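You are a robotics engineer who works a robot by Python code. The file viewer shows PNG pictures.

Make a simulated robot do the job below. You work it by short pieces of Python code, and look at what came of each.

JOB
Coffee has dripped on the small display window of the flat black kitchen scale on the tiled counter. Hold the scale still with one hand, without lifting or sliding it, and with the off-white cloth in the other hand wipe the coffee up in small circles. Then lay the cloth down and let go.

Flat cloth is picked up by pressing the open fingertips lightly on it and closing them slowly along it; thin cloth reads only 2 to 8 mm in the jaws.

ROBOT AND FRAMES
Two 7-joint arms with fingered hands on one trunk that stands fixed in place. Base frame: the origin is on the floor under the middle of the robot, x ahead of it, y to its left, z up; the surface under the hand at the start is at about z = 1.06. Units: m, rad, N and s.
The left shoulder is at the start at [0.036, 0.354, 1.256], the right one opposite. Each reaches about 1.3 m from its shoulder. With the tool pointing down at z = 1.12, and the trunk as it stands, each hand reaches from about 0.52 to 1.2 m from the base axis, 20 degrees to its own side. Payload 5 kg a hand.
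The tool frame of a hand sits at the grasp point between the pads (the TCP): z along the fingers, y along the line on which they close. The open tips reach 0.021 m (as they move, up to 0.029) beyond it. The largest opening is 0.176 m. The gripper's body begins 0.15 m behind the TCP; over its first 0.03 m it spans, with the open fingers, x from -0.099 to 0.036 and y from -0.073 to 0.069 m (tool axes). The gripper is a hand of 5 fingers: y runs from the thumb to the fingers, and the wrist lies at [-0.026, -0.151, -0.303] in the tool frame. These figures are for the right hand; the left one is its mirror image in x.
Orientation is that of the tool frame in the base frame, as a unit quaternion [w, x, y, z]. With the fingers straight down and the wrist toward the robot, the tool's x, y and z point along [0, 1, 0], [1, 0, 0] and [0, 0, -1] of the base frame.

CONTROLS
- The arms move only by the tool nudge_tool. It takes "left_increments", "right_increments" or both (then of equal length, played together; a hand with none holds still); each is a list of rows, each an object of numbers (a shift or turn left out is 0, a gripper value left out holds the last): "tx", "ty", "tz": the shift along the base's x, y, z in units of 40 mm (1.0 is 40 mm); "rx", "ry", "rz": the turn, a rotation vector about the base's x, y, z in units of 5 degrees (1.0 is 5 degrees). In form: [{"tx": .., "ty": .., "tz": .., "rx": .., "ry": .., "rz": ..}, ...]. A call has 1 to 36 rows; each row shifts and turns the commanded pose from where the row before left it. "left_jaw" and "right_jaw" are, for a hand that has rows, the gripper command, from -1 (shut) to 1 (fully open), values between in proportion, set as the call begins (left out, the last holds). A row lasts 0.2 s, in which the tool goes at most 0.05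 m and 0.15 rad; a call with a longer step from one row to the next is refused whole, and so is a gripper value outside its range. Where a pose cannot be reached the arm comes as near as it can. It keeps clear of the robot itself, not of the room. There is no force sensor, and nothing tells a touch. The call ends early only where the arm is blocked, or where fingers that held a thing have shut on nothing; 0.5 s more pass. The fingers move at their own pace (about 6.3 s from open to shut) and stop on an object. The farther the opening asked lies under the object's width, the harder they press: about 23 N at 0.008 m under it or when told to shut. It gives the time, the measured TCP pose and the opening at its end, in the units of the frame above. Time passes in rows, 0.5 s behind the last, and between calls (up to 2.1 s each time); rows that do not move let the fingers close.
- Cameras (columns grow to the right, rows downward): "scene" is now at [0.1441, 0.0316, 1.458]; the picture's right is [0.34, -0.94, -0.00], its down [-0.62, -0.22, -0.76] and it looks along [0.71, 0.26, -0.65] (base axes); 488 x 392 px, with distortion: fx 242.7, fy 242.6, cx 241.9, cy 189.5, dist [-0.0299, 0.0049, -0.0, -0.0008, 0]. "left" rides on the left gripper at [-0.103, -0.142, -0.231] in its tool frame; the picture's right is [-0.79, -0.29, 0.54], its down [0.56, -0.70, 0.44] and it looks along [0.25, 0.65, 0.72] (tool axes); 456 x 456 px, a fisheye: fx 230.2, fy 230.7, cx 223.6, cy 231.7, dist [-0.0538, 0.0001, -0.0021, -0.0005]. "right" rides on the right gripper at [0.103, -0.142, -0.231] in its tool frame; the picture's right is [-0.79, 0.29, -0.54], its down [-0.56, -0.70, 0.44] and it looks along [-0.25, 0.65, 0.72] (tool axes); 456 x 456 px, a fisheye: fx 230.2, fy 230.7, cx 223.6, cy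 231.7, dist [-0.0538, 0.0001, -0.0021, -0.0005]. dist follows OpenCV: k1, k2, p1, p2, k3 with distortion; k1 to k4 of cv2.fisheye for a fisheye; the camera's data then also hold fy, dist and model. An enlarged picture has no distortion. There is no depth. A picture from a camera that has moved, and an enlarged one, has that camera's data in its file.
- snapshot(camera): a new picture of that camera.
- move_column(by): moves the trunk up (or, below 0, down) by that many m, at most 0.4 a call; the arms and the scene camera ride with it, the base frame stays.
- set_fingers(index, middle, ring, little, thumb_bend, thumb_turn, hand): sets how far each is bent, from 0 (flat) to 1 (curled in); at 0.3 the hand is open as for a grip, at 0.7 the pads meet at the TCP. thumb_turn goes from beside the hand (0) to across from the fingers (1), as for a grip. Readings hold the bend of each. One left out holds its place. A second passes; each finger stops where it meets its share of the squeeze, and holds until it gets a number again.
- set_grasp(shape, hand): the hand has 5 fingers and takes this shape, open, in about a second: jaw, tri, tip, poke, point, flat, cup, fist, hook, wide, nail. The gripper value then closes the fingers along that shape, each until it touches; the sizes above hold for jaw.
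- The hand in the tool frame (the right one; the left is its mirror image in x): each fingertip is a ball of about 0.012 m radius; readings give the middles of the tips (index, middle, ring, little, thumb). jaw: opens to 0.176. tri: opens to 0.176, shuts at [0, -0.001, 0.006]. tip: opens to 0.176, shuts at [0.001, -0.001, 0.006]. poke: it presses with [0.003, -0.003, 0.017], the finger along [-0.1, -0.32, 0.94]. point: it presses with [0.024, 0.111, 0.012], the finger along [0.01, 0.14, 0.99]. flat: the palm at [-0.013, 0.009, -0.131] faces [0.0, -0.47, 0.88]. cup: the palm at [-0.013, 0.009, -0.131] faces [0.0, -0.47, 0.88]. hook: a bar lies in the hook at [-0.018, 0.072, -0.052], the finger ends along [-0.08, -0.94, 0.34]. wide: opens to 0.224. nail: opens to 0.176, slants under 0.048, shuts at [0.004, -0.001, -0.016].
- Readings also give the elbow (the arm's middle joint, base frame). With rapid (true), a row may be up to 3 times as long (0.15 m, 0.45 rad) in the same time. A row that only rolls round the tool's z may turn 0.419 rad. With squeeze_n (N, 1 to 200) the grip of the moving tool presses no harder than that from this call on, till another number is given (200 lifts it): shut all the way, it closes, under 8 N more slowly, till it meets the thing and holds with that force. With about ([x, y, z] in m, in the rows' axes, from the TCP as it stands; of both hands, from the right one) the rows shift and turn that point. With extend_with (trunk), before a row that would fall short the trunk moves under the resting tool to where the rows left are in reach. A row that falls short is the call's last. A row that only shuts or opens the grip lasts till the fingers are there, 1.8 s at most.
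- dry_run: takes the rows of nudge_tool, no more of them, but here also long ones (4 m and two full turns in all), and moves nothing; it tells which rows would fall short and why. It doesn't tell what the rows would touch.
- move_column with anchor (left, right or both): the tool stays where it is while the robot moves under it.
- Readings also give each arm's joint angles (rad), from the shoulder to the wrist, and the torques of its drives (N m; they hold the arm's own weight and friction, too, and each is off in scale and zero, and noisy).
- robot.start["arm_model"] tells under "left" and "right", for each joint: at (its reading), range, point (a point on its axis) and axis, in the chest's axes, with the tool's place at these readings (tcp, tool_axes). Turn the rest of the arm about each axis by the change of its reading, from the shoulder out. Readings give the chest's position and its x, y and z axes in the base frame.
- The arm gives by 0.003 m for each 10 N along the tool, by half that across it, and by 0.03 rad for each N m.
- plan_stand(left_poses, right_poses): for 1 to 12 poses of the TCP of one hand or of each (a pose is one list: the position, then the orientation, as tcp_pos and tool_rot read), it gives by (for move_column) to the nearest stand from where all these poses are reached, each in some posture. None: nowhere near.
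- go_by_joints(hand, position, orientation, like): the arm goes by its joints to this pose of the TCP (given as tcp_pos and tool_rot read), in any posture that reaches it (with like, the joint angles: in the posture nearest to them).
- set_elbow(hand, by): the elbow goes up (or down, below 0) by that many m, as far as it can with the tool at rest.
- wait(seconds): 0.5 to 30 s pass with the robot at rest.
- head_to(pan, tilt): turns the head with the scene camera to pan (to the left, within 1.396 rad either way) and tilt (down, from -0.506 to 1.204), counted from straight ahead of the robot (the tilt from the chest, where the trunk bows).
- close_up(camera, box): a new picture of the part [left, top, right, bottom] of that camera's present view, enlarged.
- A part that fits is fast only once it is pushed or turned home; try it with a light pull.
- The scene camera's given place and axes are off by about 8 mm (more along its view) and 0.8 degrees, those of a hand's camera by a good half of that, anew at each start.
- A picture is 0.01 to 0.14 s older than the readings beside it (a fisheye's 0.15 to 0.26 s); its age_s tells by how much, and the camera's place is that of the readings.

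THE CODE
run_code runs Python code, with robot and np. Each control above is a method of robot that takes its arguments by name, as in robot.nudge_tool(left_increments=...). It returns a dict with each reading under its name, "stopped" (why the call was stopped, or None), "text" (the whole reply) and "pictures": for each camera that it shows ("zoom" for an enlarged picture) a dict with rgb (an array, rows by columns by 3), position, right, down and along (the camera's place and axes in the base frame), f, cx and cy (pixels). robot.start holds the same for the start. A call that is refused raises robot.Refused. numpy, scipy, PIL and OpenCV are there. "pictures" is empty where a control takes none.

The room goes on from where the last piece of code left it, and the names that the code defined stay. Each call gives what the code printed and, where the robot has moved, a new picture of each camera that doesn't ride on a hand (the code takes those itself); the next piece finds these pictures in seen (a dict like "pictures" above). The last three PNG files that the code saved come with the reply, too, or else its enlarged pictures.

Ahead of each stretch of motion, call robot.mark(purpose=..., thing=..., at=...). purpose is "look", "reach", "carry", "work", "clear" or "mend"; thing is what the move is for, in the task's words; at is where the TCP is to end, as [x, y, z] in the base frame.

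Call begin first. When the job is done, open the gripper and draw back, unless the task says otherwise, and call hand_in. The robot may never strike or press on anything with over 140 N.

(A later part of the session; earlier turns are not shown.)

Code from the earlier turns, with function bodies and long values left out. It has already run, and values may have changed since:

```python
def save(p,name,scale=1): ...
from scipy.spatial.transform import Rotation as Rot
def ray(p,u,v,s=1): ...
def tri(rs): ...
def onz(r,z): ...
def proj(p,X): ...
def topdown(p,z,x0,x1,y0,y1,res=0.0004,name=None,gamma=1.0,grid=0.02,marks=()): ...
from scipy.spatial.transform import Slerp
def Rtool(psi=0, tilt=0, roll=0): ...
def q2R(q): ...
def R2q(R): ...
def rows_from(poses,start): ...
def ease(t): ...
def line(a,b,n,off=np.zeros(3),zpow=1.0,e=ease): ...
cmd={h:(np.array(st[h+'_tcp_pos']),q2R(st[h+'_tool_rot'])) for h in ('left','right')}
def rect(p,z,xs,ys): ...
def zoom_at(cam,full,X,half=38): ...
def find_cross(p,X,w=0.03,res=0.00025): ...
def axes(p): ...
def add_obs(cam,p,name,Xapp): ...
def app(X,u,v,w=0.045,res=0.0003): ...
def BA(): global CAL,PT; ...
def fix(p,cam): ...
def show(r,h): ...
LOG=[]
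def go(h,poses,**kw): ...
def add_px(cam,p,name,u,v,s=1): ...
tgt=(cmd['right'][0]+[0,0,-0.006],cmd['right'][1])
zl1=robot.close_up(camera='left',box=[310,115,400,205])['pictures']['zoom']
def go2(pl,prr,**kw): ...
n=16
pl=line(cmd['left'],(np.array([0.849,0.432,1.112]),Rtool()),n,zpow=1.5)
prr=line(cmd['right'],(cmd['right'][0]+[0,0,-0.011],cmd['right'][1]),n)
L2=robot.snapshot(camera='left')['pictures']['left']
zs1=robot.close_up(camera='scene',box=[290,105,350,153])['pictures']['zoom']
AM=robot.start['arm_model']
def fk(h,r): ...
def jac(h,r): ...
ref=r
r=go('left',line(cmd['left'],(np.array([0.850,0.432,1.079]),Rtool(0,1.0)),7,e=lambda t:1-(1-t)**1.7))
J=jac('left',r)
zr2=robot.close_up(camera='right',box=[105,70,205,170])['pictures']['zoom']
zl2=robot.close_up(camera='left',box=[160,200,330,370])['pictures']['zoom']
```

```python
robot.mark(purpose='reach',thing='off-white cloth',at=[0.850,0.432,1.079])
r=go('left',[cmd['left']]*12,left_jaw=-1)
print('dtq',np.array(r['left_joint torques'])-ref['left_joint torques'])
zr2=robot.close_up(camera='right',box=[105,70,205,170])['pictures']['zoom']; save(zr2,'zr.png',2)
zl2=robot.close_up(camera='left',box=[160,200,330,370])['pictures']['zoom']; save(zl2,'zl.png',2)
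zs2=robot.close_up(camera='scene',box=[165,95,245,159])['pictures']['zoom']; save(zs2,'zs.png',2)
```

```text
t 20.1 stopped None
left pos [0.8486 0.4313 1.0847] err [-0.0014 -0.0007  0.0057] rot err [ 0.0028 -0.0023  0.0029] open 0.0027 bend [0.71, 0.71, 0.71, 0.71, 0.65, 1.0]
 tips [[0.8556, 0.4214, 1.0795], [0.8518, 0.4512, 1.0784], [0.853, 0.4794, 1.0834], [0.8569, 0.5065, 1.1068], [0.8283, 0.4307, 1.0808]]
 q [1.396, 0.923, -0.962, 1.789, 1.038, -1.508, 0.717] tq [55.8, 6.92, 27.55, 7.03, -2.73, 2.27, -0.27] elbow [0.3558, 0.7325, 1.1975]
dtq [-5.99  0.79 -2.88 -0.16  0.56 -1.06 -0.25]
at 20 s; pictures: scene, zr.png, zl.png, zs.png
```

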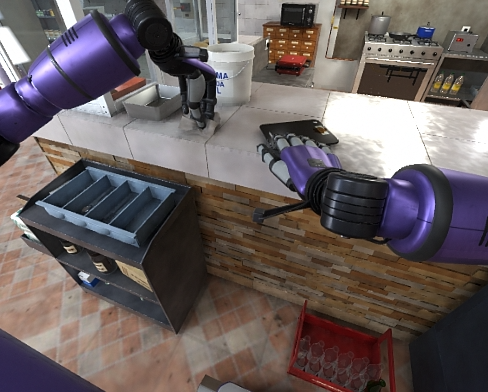

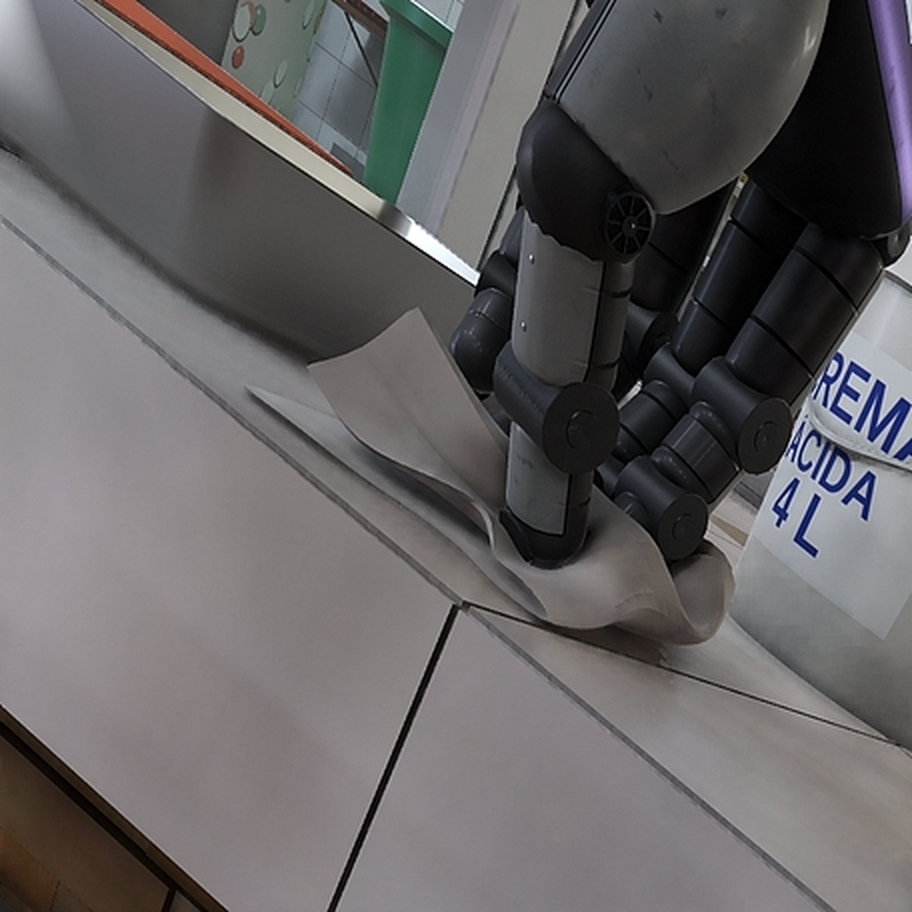

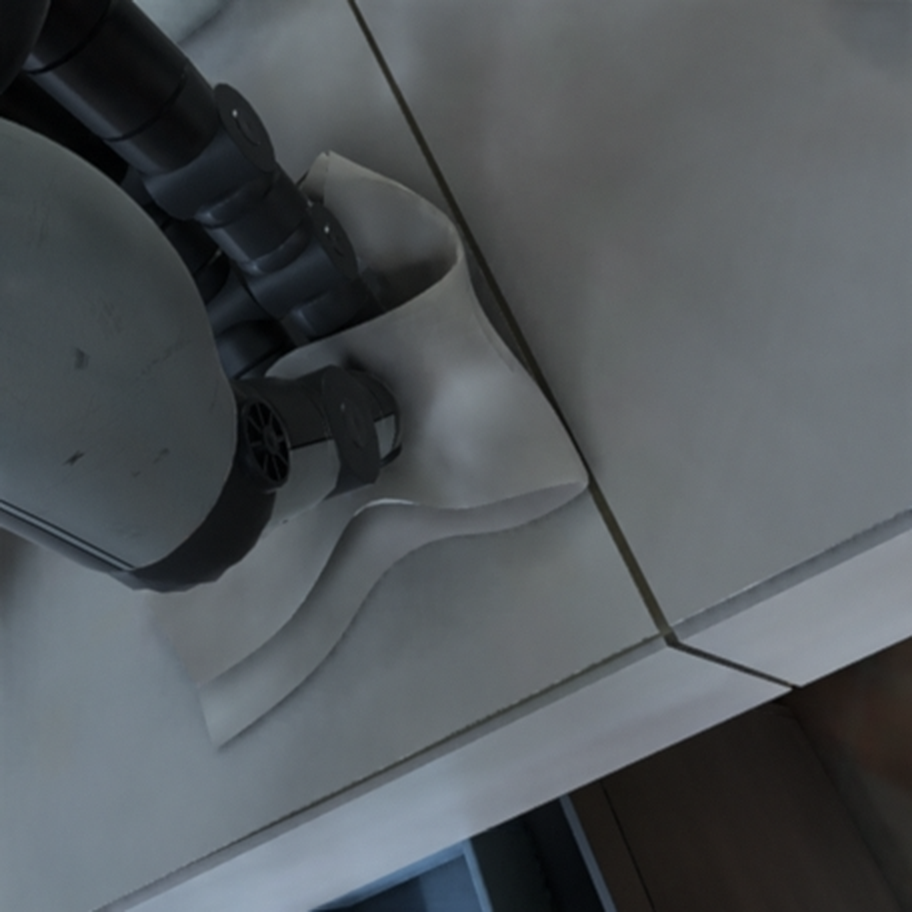

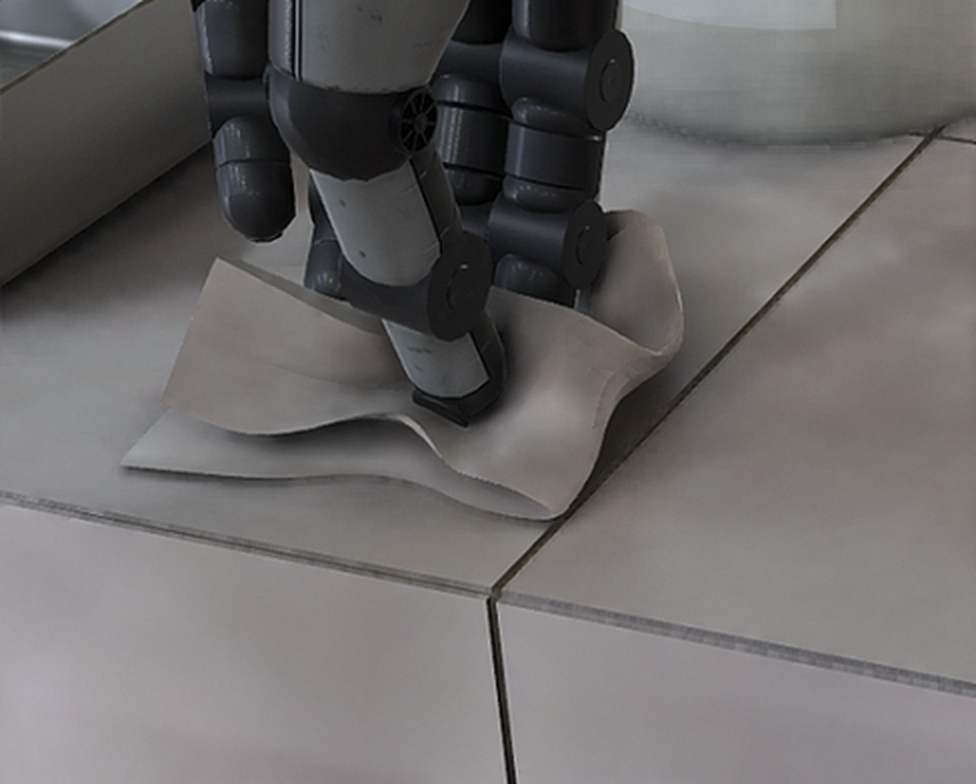

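```python
def bez(P,Ra,Rb,n,e=ease):
    P=[np.array(p,float) for p in P]; sl=Slerp([0,1],Rot.concatenate([Ra,Rb])); out=[]
    for i in range(1,n+1):
        s=e(i/n); Q=list(P)
        while len(Q)>1: Q=[a+(b-a)*s for a,b in zip(Q,Q[1:])]
        out.append((Q[0],sl(s)))
    return out
robot.mark(purpose='carry',thing='off-white cloth',at=[0.93,0.05,1.11])
r=go('left',bez([cmd['left'][0],[0.85,0.432,1.16],[0.87,0.35,1.175]],cmd['left'][1],Rtool(3,1.0),9))
zr2=robot.close_up(camera='right',box=[125,55,255,185])['pictures']['zoom']; save(zr2,'zr.png',2)
zl2=robot.close_up(camera='left',box=[160,200,330,370])['pictures']['zoom']; save(zl2,'zl.png',2)
zs2=robot.close_up(camera='scene',box=[170,70,270,150])['pictures']['zoom']; save(zs2,'zs.png',2)
```

```text
t 22.6 stopped None
left pos [0.8694 0.3514 1.1758] err [-0.0006  0.0014  0.0008] rot err [ 0.0026 -0.008   0.    ] open 0.0022 bend [0.71, 0.71, 0.71, 0.71, 0.66, 1.0]
 tips [[0.8759, 0.3416, 1.1697], [0.8716, 0.3715, 1.1695], [0.8714, 0.3997, 1.1745], [0.8738, 0.4269, 1.1979], [0.8505, 0.349, 1.1723]]
 q [1.557, 0.733, -0.979, 1.691, 1.012, -1.677, 0.806] tq [64.89, 1.14, 29.21, 6.61, -3.52, 3.02, -0.06] elbow [0.429, 0.6654, 1.2453]
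at 23 s; pictures: scene, zr.png, zl.png, zs.png
```

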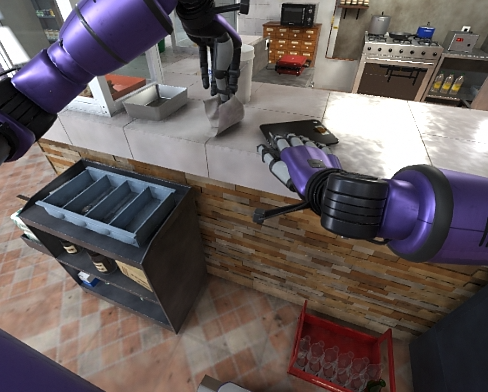

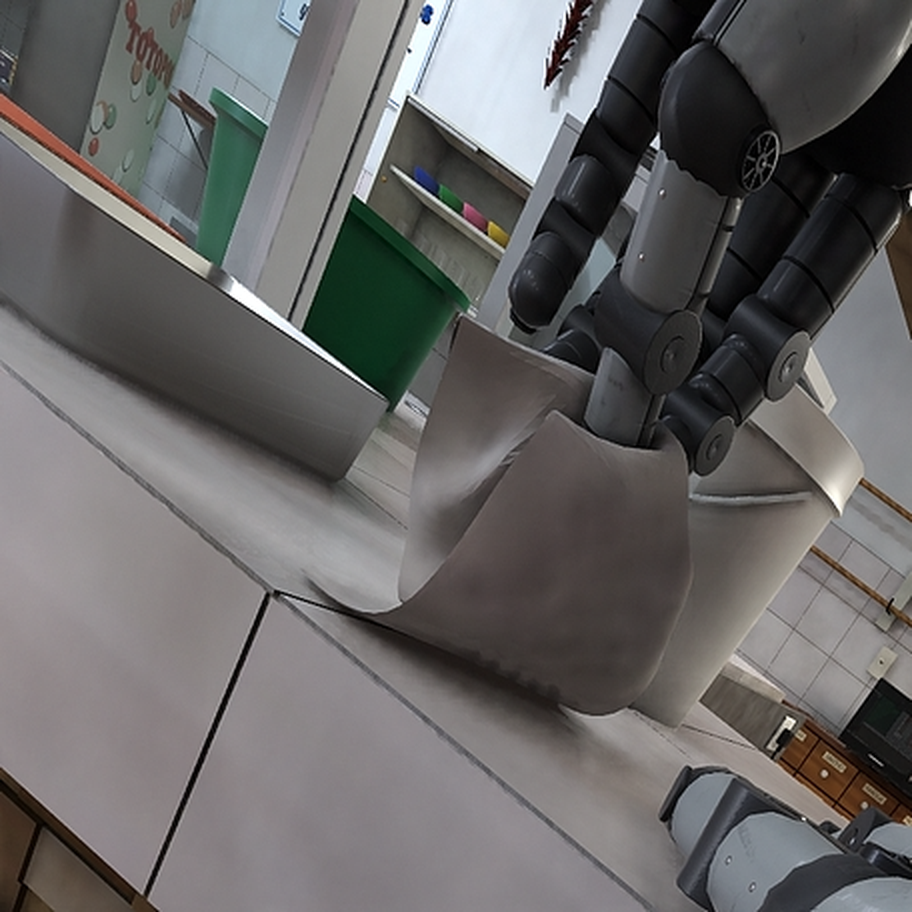

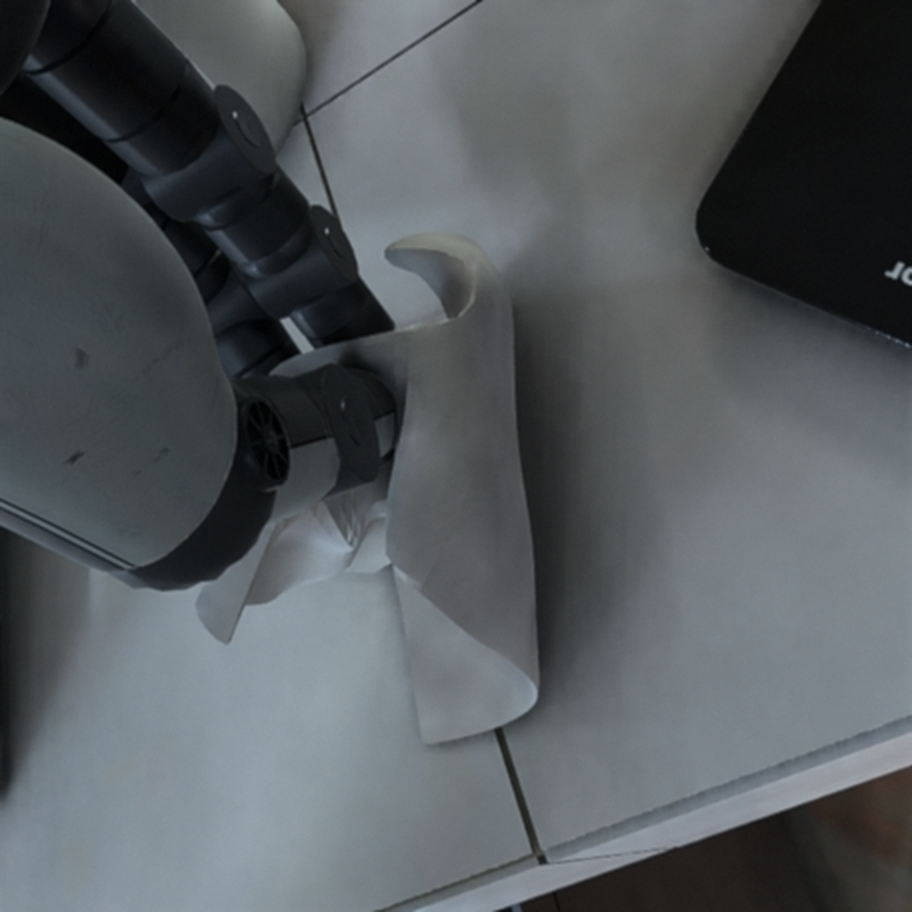

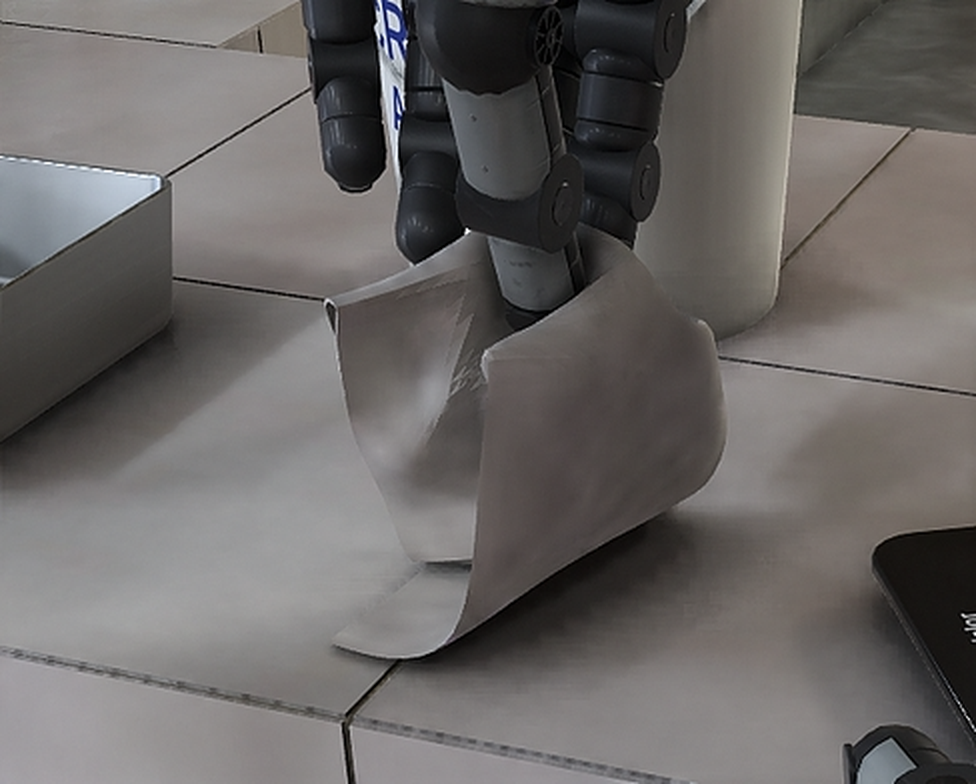

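```python
a,b,c=fix(zl2,'left'),fix(zs2,'scene'),fix(zr2,'right')
for k,(u,v,w) in {'near bottom':((425,743),(333,645),(305,575)),'near fold':((390,565),(487,357),(556,410)),'top left':((230,640),(328,300),(460,315))}.items():
    print(k,*tri([ray(a,*u,2),ray(b,*v,2),ray(c,*w,2)]))
print('far',*tri([ray(a,480,250,2),ray(b,724,440,2),ray(c,680,610,2)]))
print(r['left_fingertips'])
zd=robot.close_up(camera='scene',box=[290,105,350,153])['pictures']['zoom']
topdown(fix(zd,'scene'),1.0778,0.86,1.02,-0.03,0.13,res=0.0002,name='t2.png',gamma=0.7);
Lc=robot.snapshot(camera='left')['pictures']['left']
zd2=zoom_at('left',Lc,np.array([0.94,0.05,1.078]),38)
topdown(fix(zd2,'left'),1.0778,0.86,1.02,-0.03,0.13,res=0.0002,name='t1.png',gamma=0.6);
```

```text
near bottom [0.7909 0.4105 1.0599] [np.float64(0.002728203599843123), np.float64(0.0003555407506554875), np.float64(0.0030397019636508663)]
near fold [0.8117 0.3549 1.1632] [np.float64(0.002247833406846132), np.float64(0.0020629791507643844), np.float64(0.002455625617596464)]
top left [0.8107 0.4075 1.171 ] [np.float64(0.0010924127313875775), np.float64(0.0025076595941076266), np.float64(0.002220942142856488)]
far [0.901  0.3077 1.1217] [np.float64(0.007532177125155007), np.float64(0.016300522885958162), np.float64(0.010657781146932482)]
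[[-0.0101, 0.0058, 0.0062], [0.0199, 0.0031, 0.0064], [0.0481, 0.0045, 0.0015], [0.0752, 0.0089, -0.0217], [-0.0014, -0.0191, 0.003]]
at 23 s; pictures: t2.png, t1.png
```

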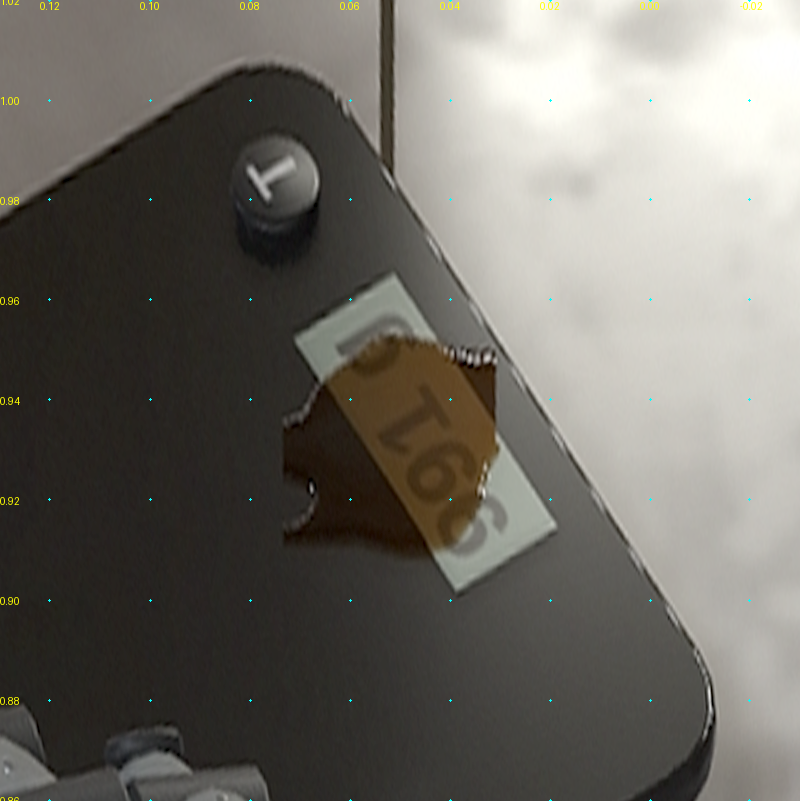

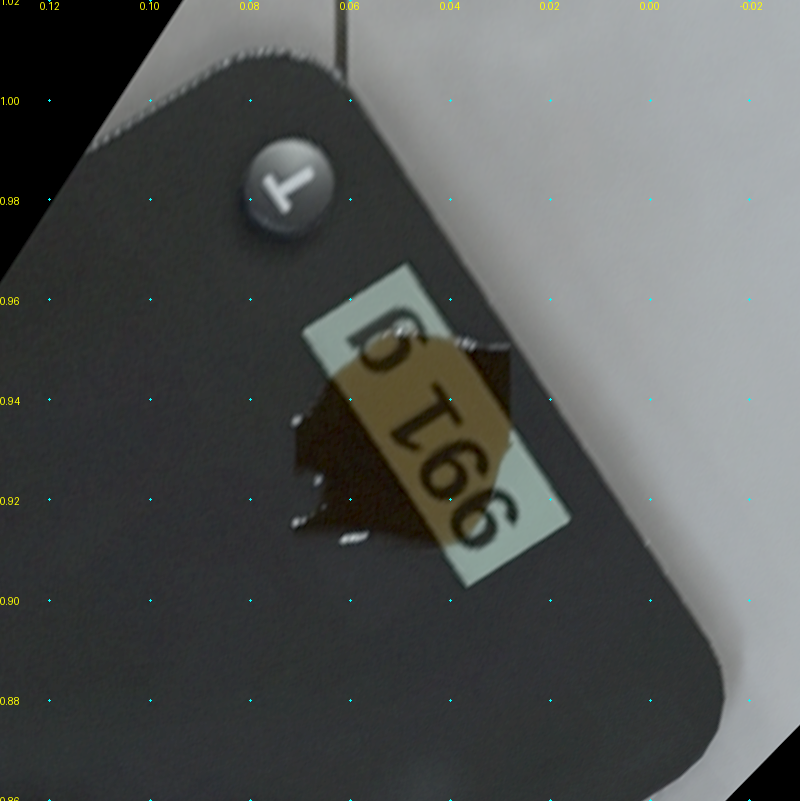

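```python
pl=bez([cmd['left'][0],[0.89,0.29,1.25],[0.98,0.17,1.23],[0.932,0.055,1.126]],cmd['left'][1],Rtool(0,2.0),17)
print(robot.dry_run(left_increments=rows_from(pl,cmd['left']))['text'])
robot.mark(purpose='carry',thing='off-white cloth',at=[0.932,0.055,1.126])
r=go('left',pl); show(r,'right'); ref=r
zl2=robot.close_up(camera='left',box=[160,190,340,370])['pictures']['zoom']; save(zl2,'zl.png',2)
zs2=robot.close_up(camera='scene',box=[255,85,355,165])['pictures']['zoom']; save(zs2,'zs.png',2)
```

```text
every row is in reach
left fingertips at the last pose, as now bent (base frame): [[0.936, 0.045, 1.121], [0.933, 0.074, 1.121], [0.935, 0.103, 1.126], [0.938, 0.13, 1.148], [0.911, 0.053, 1.123]]
t 26.9 stopped None
left pos [0.9305 0.0555 1.1267] err [-0.0015  0.0005  0.0007] rot err [ 0.0042 -0.0005  0.0029] open 0.0022 bend [0.71, 0.71, 0.71, 0.71, 0.66, 1.0]
 tips [[0.9365, 0.0454, 1.1207], [0.9338, 0.0754, 1.1205], [0.9349, 0.1036, 1.1256], [0.9384, 0.1306, 1.149], [0.9115, 0.0541, 1.123]]
 q [1.599, 0.246, -1.136, 1.391, 0.836, -1.623, 0.967] tq [75.11, -1.01, 28.36, 10.85, -3.96, 2.4, -0.24] elbow [0.5282, 0.444, 1.2534]
t 26.9 stopped None
right pos [0.6774 0.1011 0.9848] err [-0.0012 -0.0001  0.009 ] rot err [ 0.0116 -0.0503 -0.0002] open 0.0003 bend [0.0, 0.0, 0.0, 0.0, 0.7, 0.0]
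 tips [[0.8012, 0.1646, 1.0911], [0.8327, 0.1355, 1.087], [0.8322, 0.0935, 1.0863], [0.8045, 0.0412, 1.0893], [0.7099, 0.1811, 1.1033]]
 q [1.478, 0.34, -1.534, 2.164, -2.751, 1.459, -1.646] tq [50.43, -2.94, 31.41, 4.91, -4.68, -0.6, 0.02] elbow [0.5152, -0.4863, 1.1831]
at 27 s; pictures: scene, zl.png, zs.png
```

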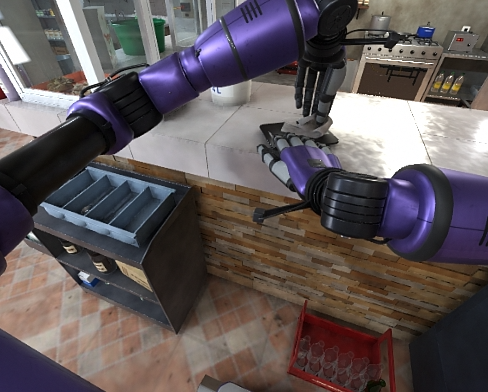

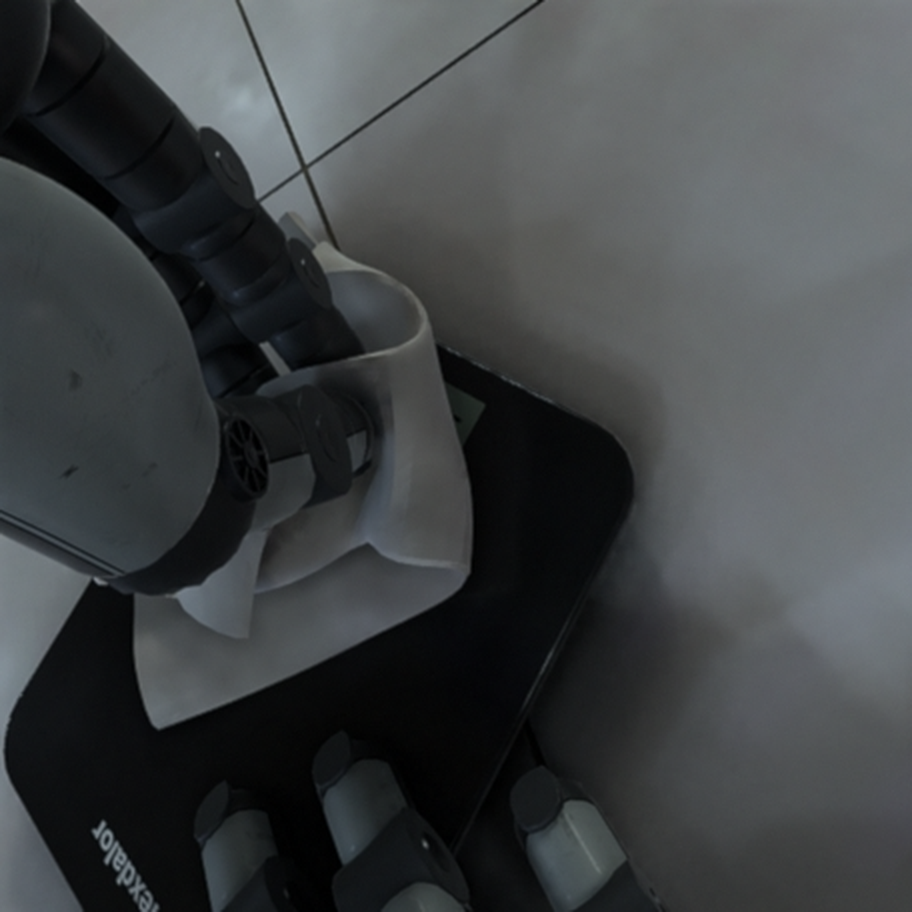

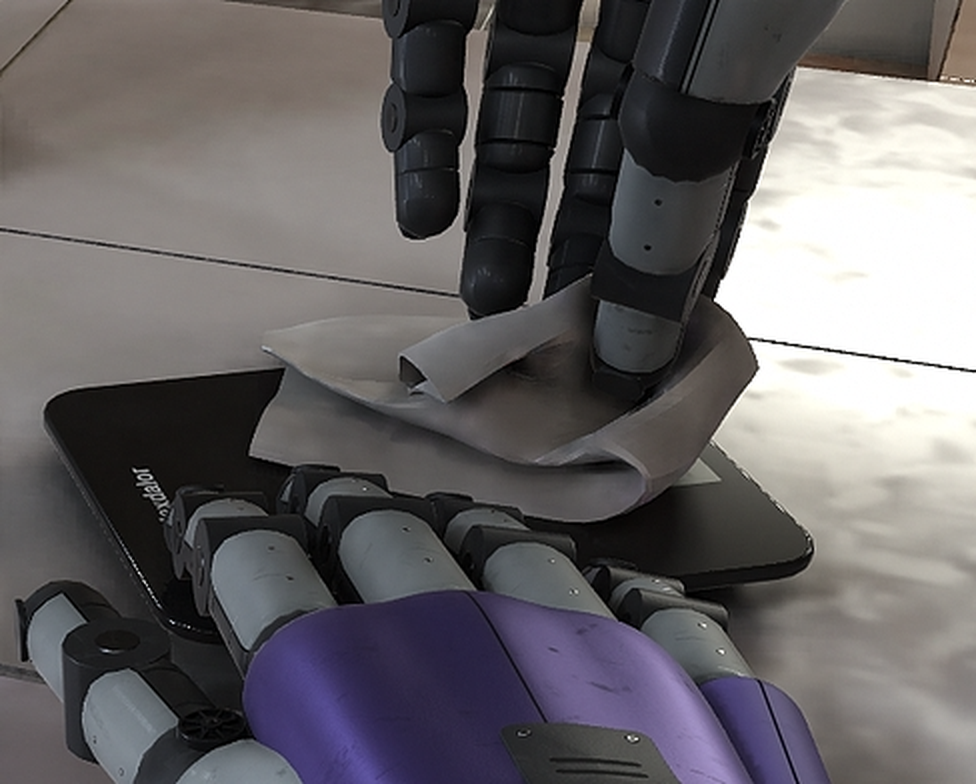

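```python
def force(r,ref):
    J=jac('left',r); d=np.array(r['left_joint torques'])-ref['left_joint torques']
    w=1/np.array([0.6,0.6,0.5,0.5,0.2,0.2,0.1])
    F=np.linalg.lstsq(J*w[:,None],-d*w,rcond=None)[0]; print('dtq',d,'F',F); return F
def pics():
    global zl2,zs2
    zl2=robot.close_up(camera='left',box=[160,190,340,370])['pictures']['zoom']; save(zl2,'zl.png',2)
    zs2=robot.close_up(camera='scene',box=[255,85,355,165])['pictures']['zoom']; save(zs2,'zs.png',2)
robot.mark(purpose='work',thing='coffee on the display window',at=[0.928,0.046,1.106])
r=go('left',line(cmd['left'],(np.array([0.928,0.046,1.106]),Rtool(0,2.0)),6,e=lambda t:1-(1-t)**1.7))
force(r,ref); pics()
```

```text
t 28.6 stopped None
left pos [0.9258 0.0472 1.1091] err [-0.0022  0.0012  0.0031] rot err [ 0.0028 -0.0019  0.0029] open 0.0022 bend [0.71, 0.71, 0.71, 0.71, 0.66, 1.0]
 tips [[0.9319, 0.0371, 1.1031], [0.9291, 0.0671, 1.1029], [0.9302, 0.0953, 1.1079], [0.9337, 0.1224, 1.1313], [0.9068, 0.0458, 1.1054]]
 q [1.574, 0.241, -1.143, 1.407, 0.817, -1.616, 0.986] tq [73.47, -1.87, 27.48, 10.27, -3.79, 2.13, -0.21] elbow [0.5291, 0.4437, 1.2435]
dtq [-1.64 -0.86 -0.88 -0.58  0.17 -0.27  0.03] F [-0.1225  0.2641  1.9243]
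at 29 s; pictures: scene, zl.png, zs.png
```

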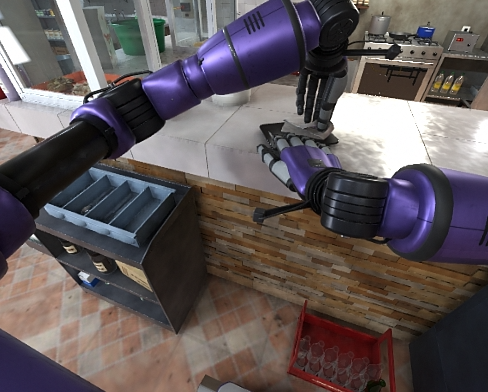

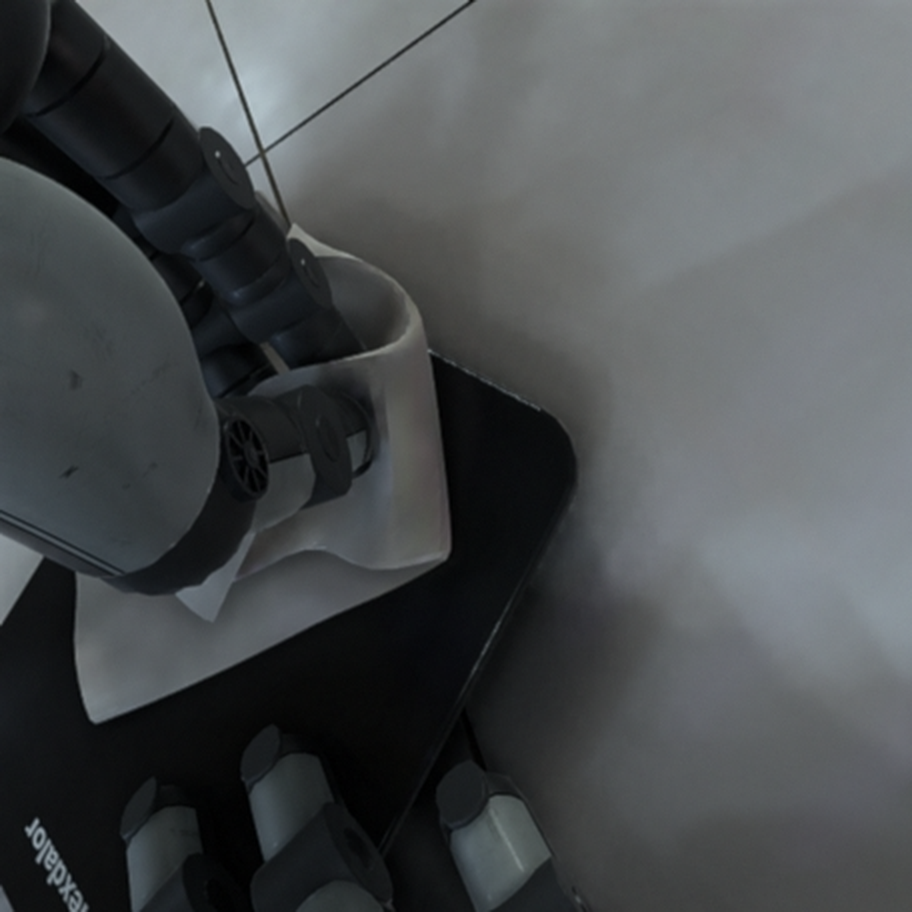

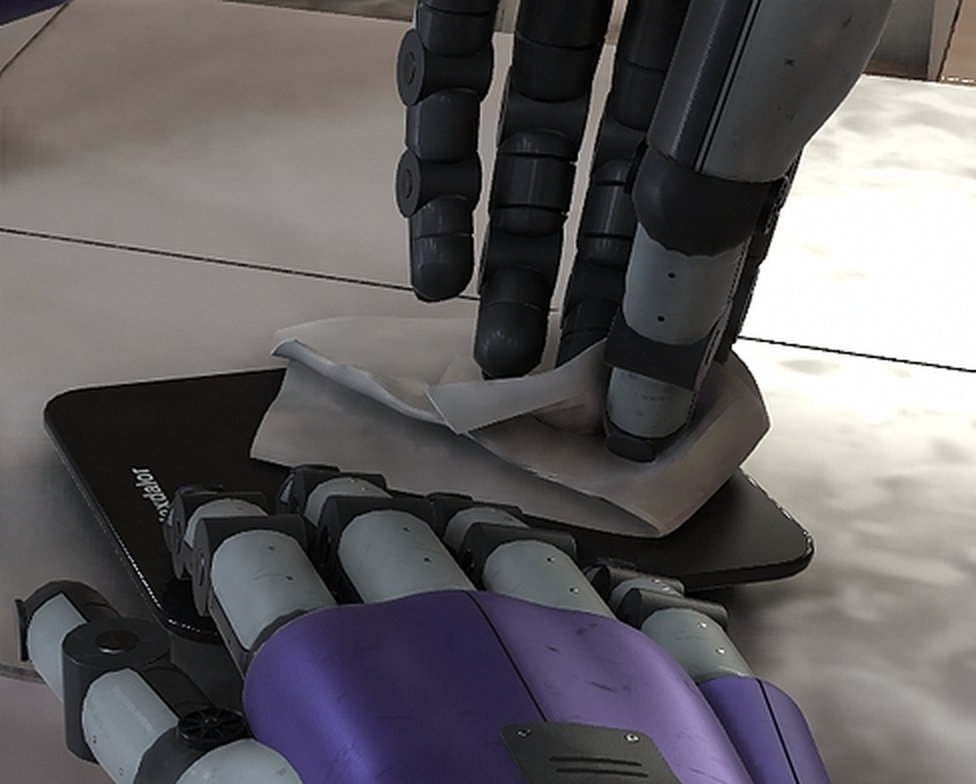

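```python
C=np.array([0.929,0.045]); Rw=Rtool(0,2.0); p0=cmd['left'][0].copy()
pl=[]
for i in range(1,31):
    a=-np.pi/2+2*np.pi*i/12; s=min(1,i/4)
    c=p0[:2]+(C-p0[:2])*s
    pl.append((np.array([c[0]+0.017*s*np.cos(a),c[1]+0.017*s*np.sin(a),p0[2]+(1.103-p0[2])*s]),Rw))
ang=a
robot.mark(purpose='work',thing='coffee on the display window',at=[float(x) for x in pl[-1][0]])
r=go('left',pl); show(r,'right'); force(r,ref); pics()
```

```text
t 35.1 stopped None
left pos [0.9277 0.0619 1.1048] err [-0.0013 -0.0001  0.0018] rot err [-0.     -0.0075  0.0028] open 0.0022 bend [0.71, 0.71, 0.71, 0.71, 0.66, 1.0]
 tips [[0.9338, 0.0518, 1.0989], [0.931, 0.0818, 1.0985], [0.9321, 0.11, 1.1035], [0.9355, 0.1371, 1.1269], [0.9087, 0.0604, 1.101]]
 q [1.564, 0.272, -1.14, 1.433, 0.817, -1.607, 0.983] tq [72.57, -2.23, 27.7, 11.2, -3.9, 2.07, -0.12] elbow [0.5257, 0.4548, 1.237]
t 35.1 stopped None
right pos [0.6778 0.101  0.9851] err [-0.0008 -0.0002  0.0093] rot err [ 0.0093 -0.0536 -0.0009] open 0.0003 bend [0.0, 0.0, 0.0, 0.0, 0.7, 0.0]
 tips [[0.8013, 0.1646, 1.0917], [0.8329, 0.1366, 1.0885], [0.8322, 0.0936, 1.0871], [0.8046, 0.0412, 1.0902], [0.7099, 0.1813, 1.1035]]
 q [1.478, 0.34, -1.534, 2.162, -2.751, 1.459, -1.648] tq [49.72, -3.36, 31.01, 5.41, -4.3, -0.66, 0.12] elbow [0.5124, -0.4884, 1.1826]
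dtq [-2.54 -1.22 -0.66  0.35  0.06 -0.33  0.12] F [-0.0095  0.5958  2.137 ]
at 35 s; pictures: scene, zl.png, zs.png
```

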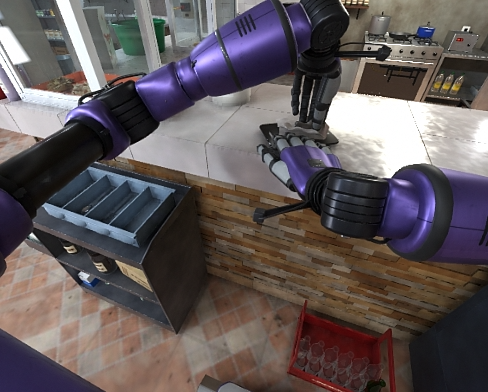

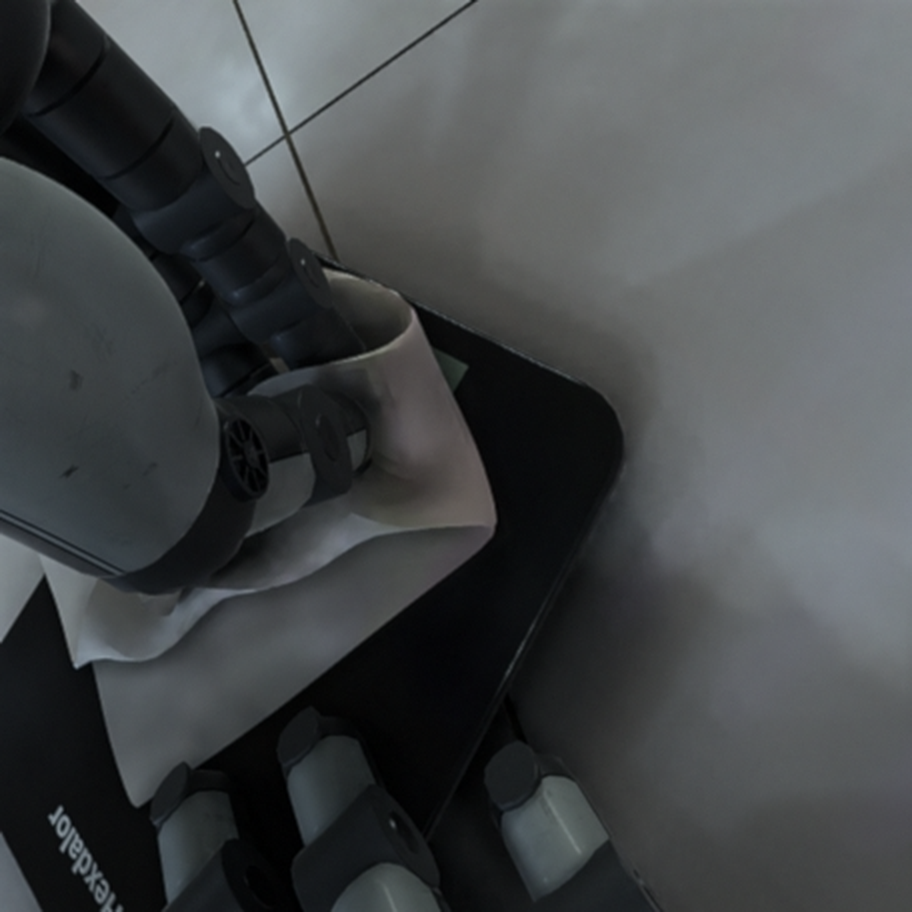

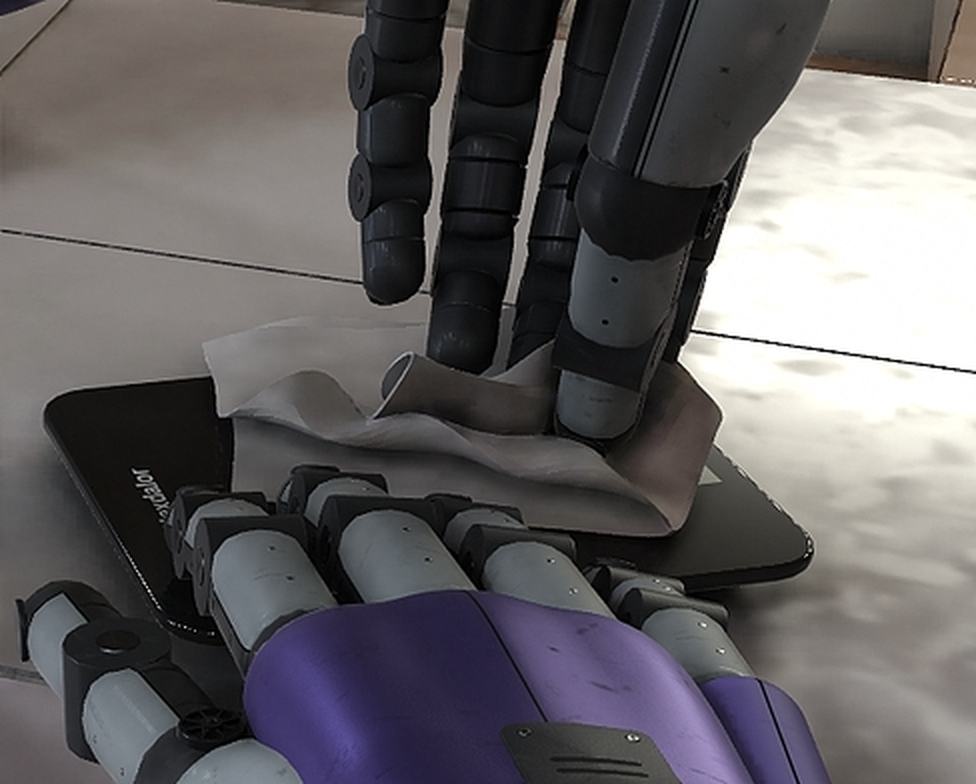

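```python
C2=np.array([0.931,0.041]); pl=[]
for i in range(1,37):
    a=ang+2*np.pi*i/12; s=min(1,i/5)
    c=C+(C2-C)*s; rad=0.017+0.002*s
    pl.append((np.array([c[0]+rad*np.cos(a),c[1]+rad*np.sin(a),1.103-0.002*s]),Rw))
ang=a
robot.mark(purpose='work',thing='coffee on the display window',at=[float(x) for x in pl[-1][0]])
r=go('left',pl); show(r,'right'); force(r,ref); pics()
```

```text
t 42.9 stopped None
left pos [0.9286 0.0602 1.1029] err [-0.0024  0.0002  0.0019] rot err [-0.     -0.0103  0.0028] open 0.0022 bend [0.71, 0.71, 0.71, 0.71, 0.66, 1.0]
 tips [[0.9347, 0.0501, 1.097], [0.9319, 0.0801, 1.0966], [0.933, 0.1083, 1.1016], [0.9363, 0.1354, 1.125], [0.9097, 0.0587, 1.099]]
 q [1.564, 0.269, -1.141, 1.428, 0.815, -1.604, 0.983] tq [72.86, -0.89, 27.71, 11.43, -3.95, 1.94, -0.19] elbow [0.5265, 0.4543, 1.2354]
t 42.9 stopped None
right pos [0.6776 0.1012 0.985 ] err [-0.001  -0.      0.0092] rot err [ 0.0093 -0.0536 -0.0009] open 0.0003 bend [0.0, 0.0, 0.0, 0.0, 0.7, 0.0]
 tips [[0.8011, 0.1648, 1.0916], [0.8327, 0.1368, 1.0884], [0.832, 0.0938, 1.087], [0.8044, 0.0414, 1.0901], [0.7097, 0.1815, 1.1034]]
 q [1.478, 0.34, -1.534, 2.162, -2.749, 1.459, -1.648] tq [50.2, -2.99, 30.83, 5.4, -4.34, -0.54, 0.04] elbow [0.5104, -0.4857, 1.1847]
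dtq [-2.25  0.12 -0.65  0.58  0.01 -0.46  0.05] F [ 0.3451 -0.2979  1.7371]
at 43 s; pictures: scene, zl.png, zs.png
```

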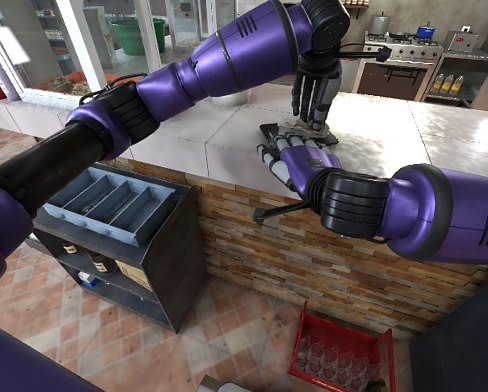

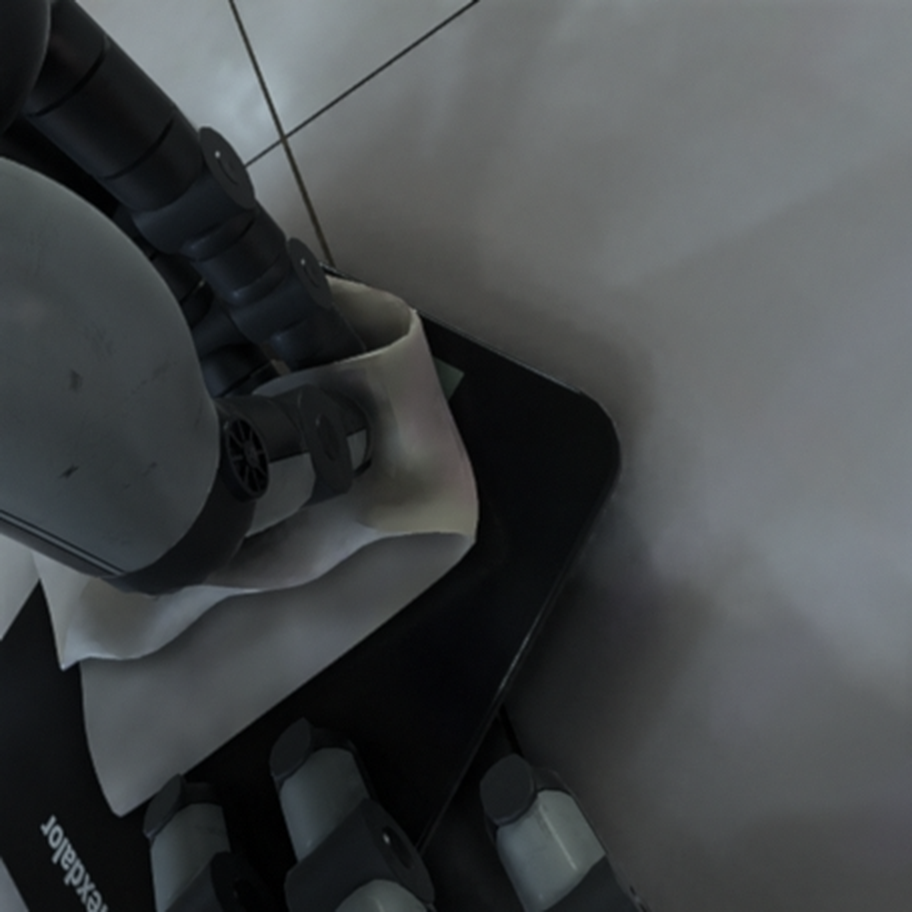

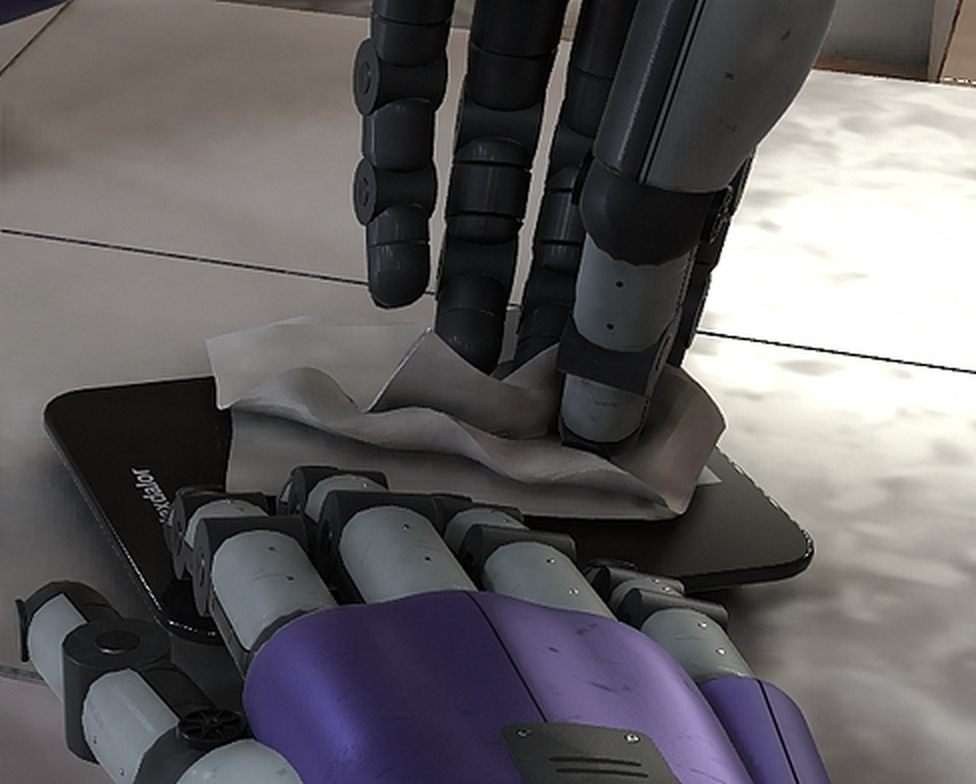

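```python
robot.mark(purpose='carry',thing='off-white cloth',at=[0.855,0.42,1.09])
r=go('left',bez([cmd['left'][0],[0.933,0.062,1.19],[0.935,0.15,1.245]],Rw,Rw,10))
zl2=robot.close_up(camera='left',box=[200,200,340,340])['pictures']['zoom']; save(zl2,'zl.png',2)
zs2=robot.close_up(camera='scene',box=[245,70,355,158])['pictures']['zoom']; save(zs2,'zs.png',2)
zd=robot.close_up(camera='scene',box=[300,113,340,145])['pictures']['zoom']; save(zd,'zd.png',2)
```

```text
t 45.3 stopped None
left pos [0.9328 0.1497 1.2461] err [-0.0022 -0.0003  0.0011] rot err [ 0.     -0.0019  0.    ] open 0.0022 bend [0.71, 0.71, 0.71, 0.71, 0.66, 1.0]
 tips [[0.9388, 0.1396, 1.2401], [0.9361, 0.1696, 1.2398], [0.9374, 0.1978, 1.2448], [0.9409, 0.2249, 1.2681], [0.9138, 0.1483, 1.2424]]
 q [1.735, 0.342, -1.059, 1.349, 0.958, -1.689, 0.822] tq [75.31, -0.14, 26.14, 7.49, -3.76, 2.87, -0.11] elbow [0.5152, 0.4886, 1.3124]
at 46 s; pictures: scene, zl.png, zs.png, zd.png
```

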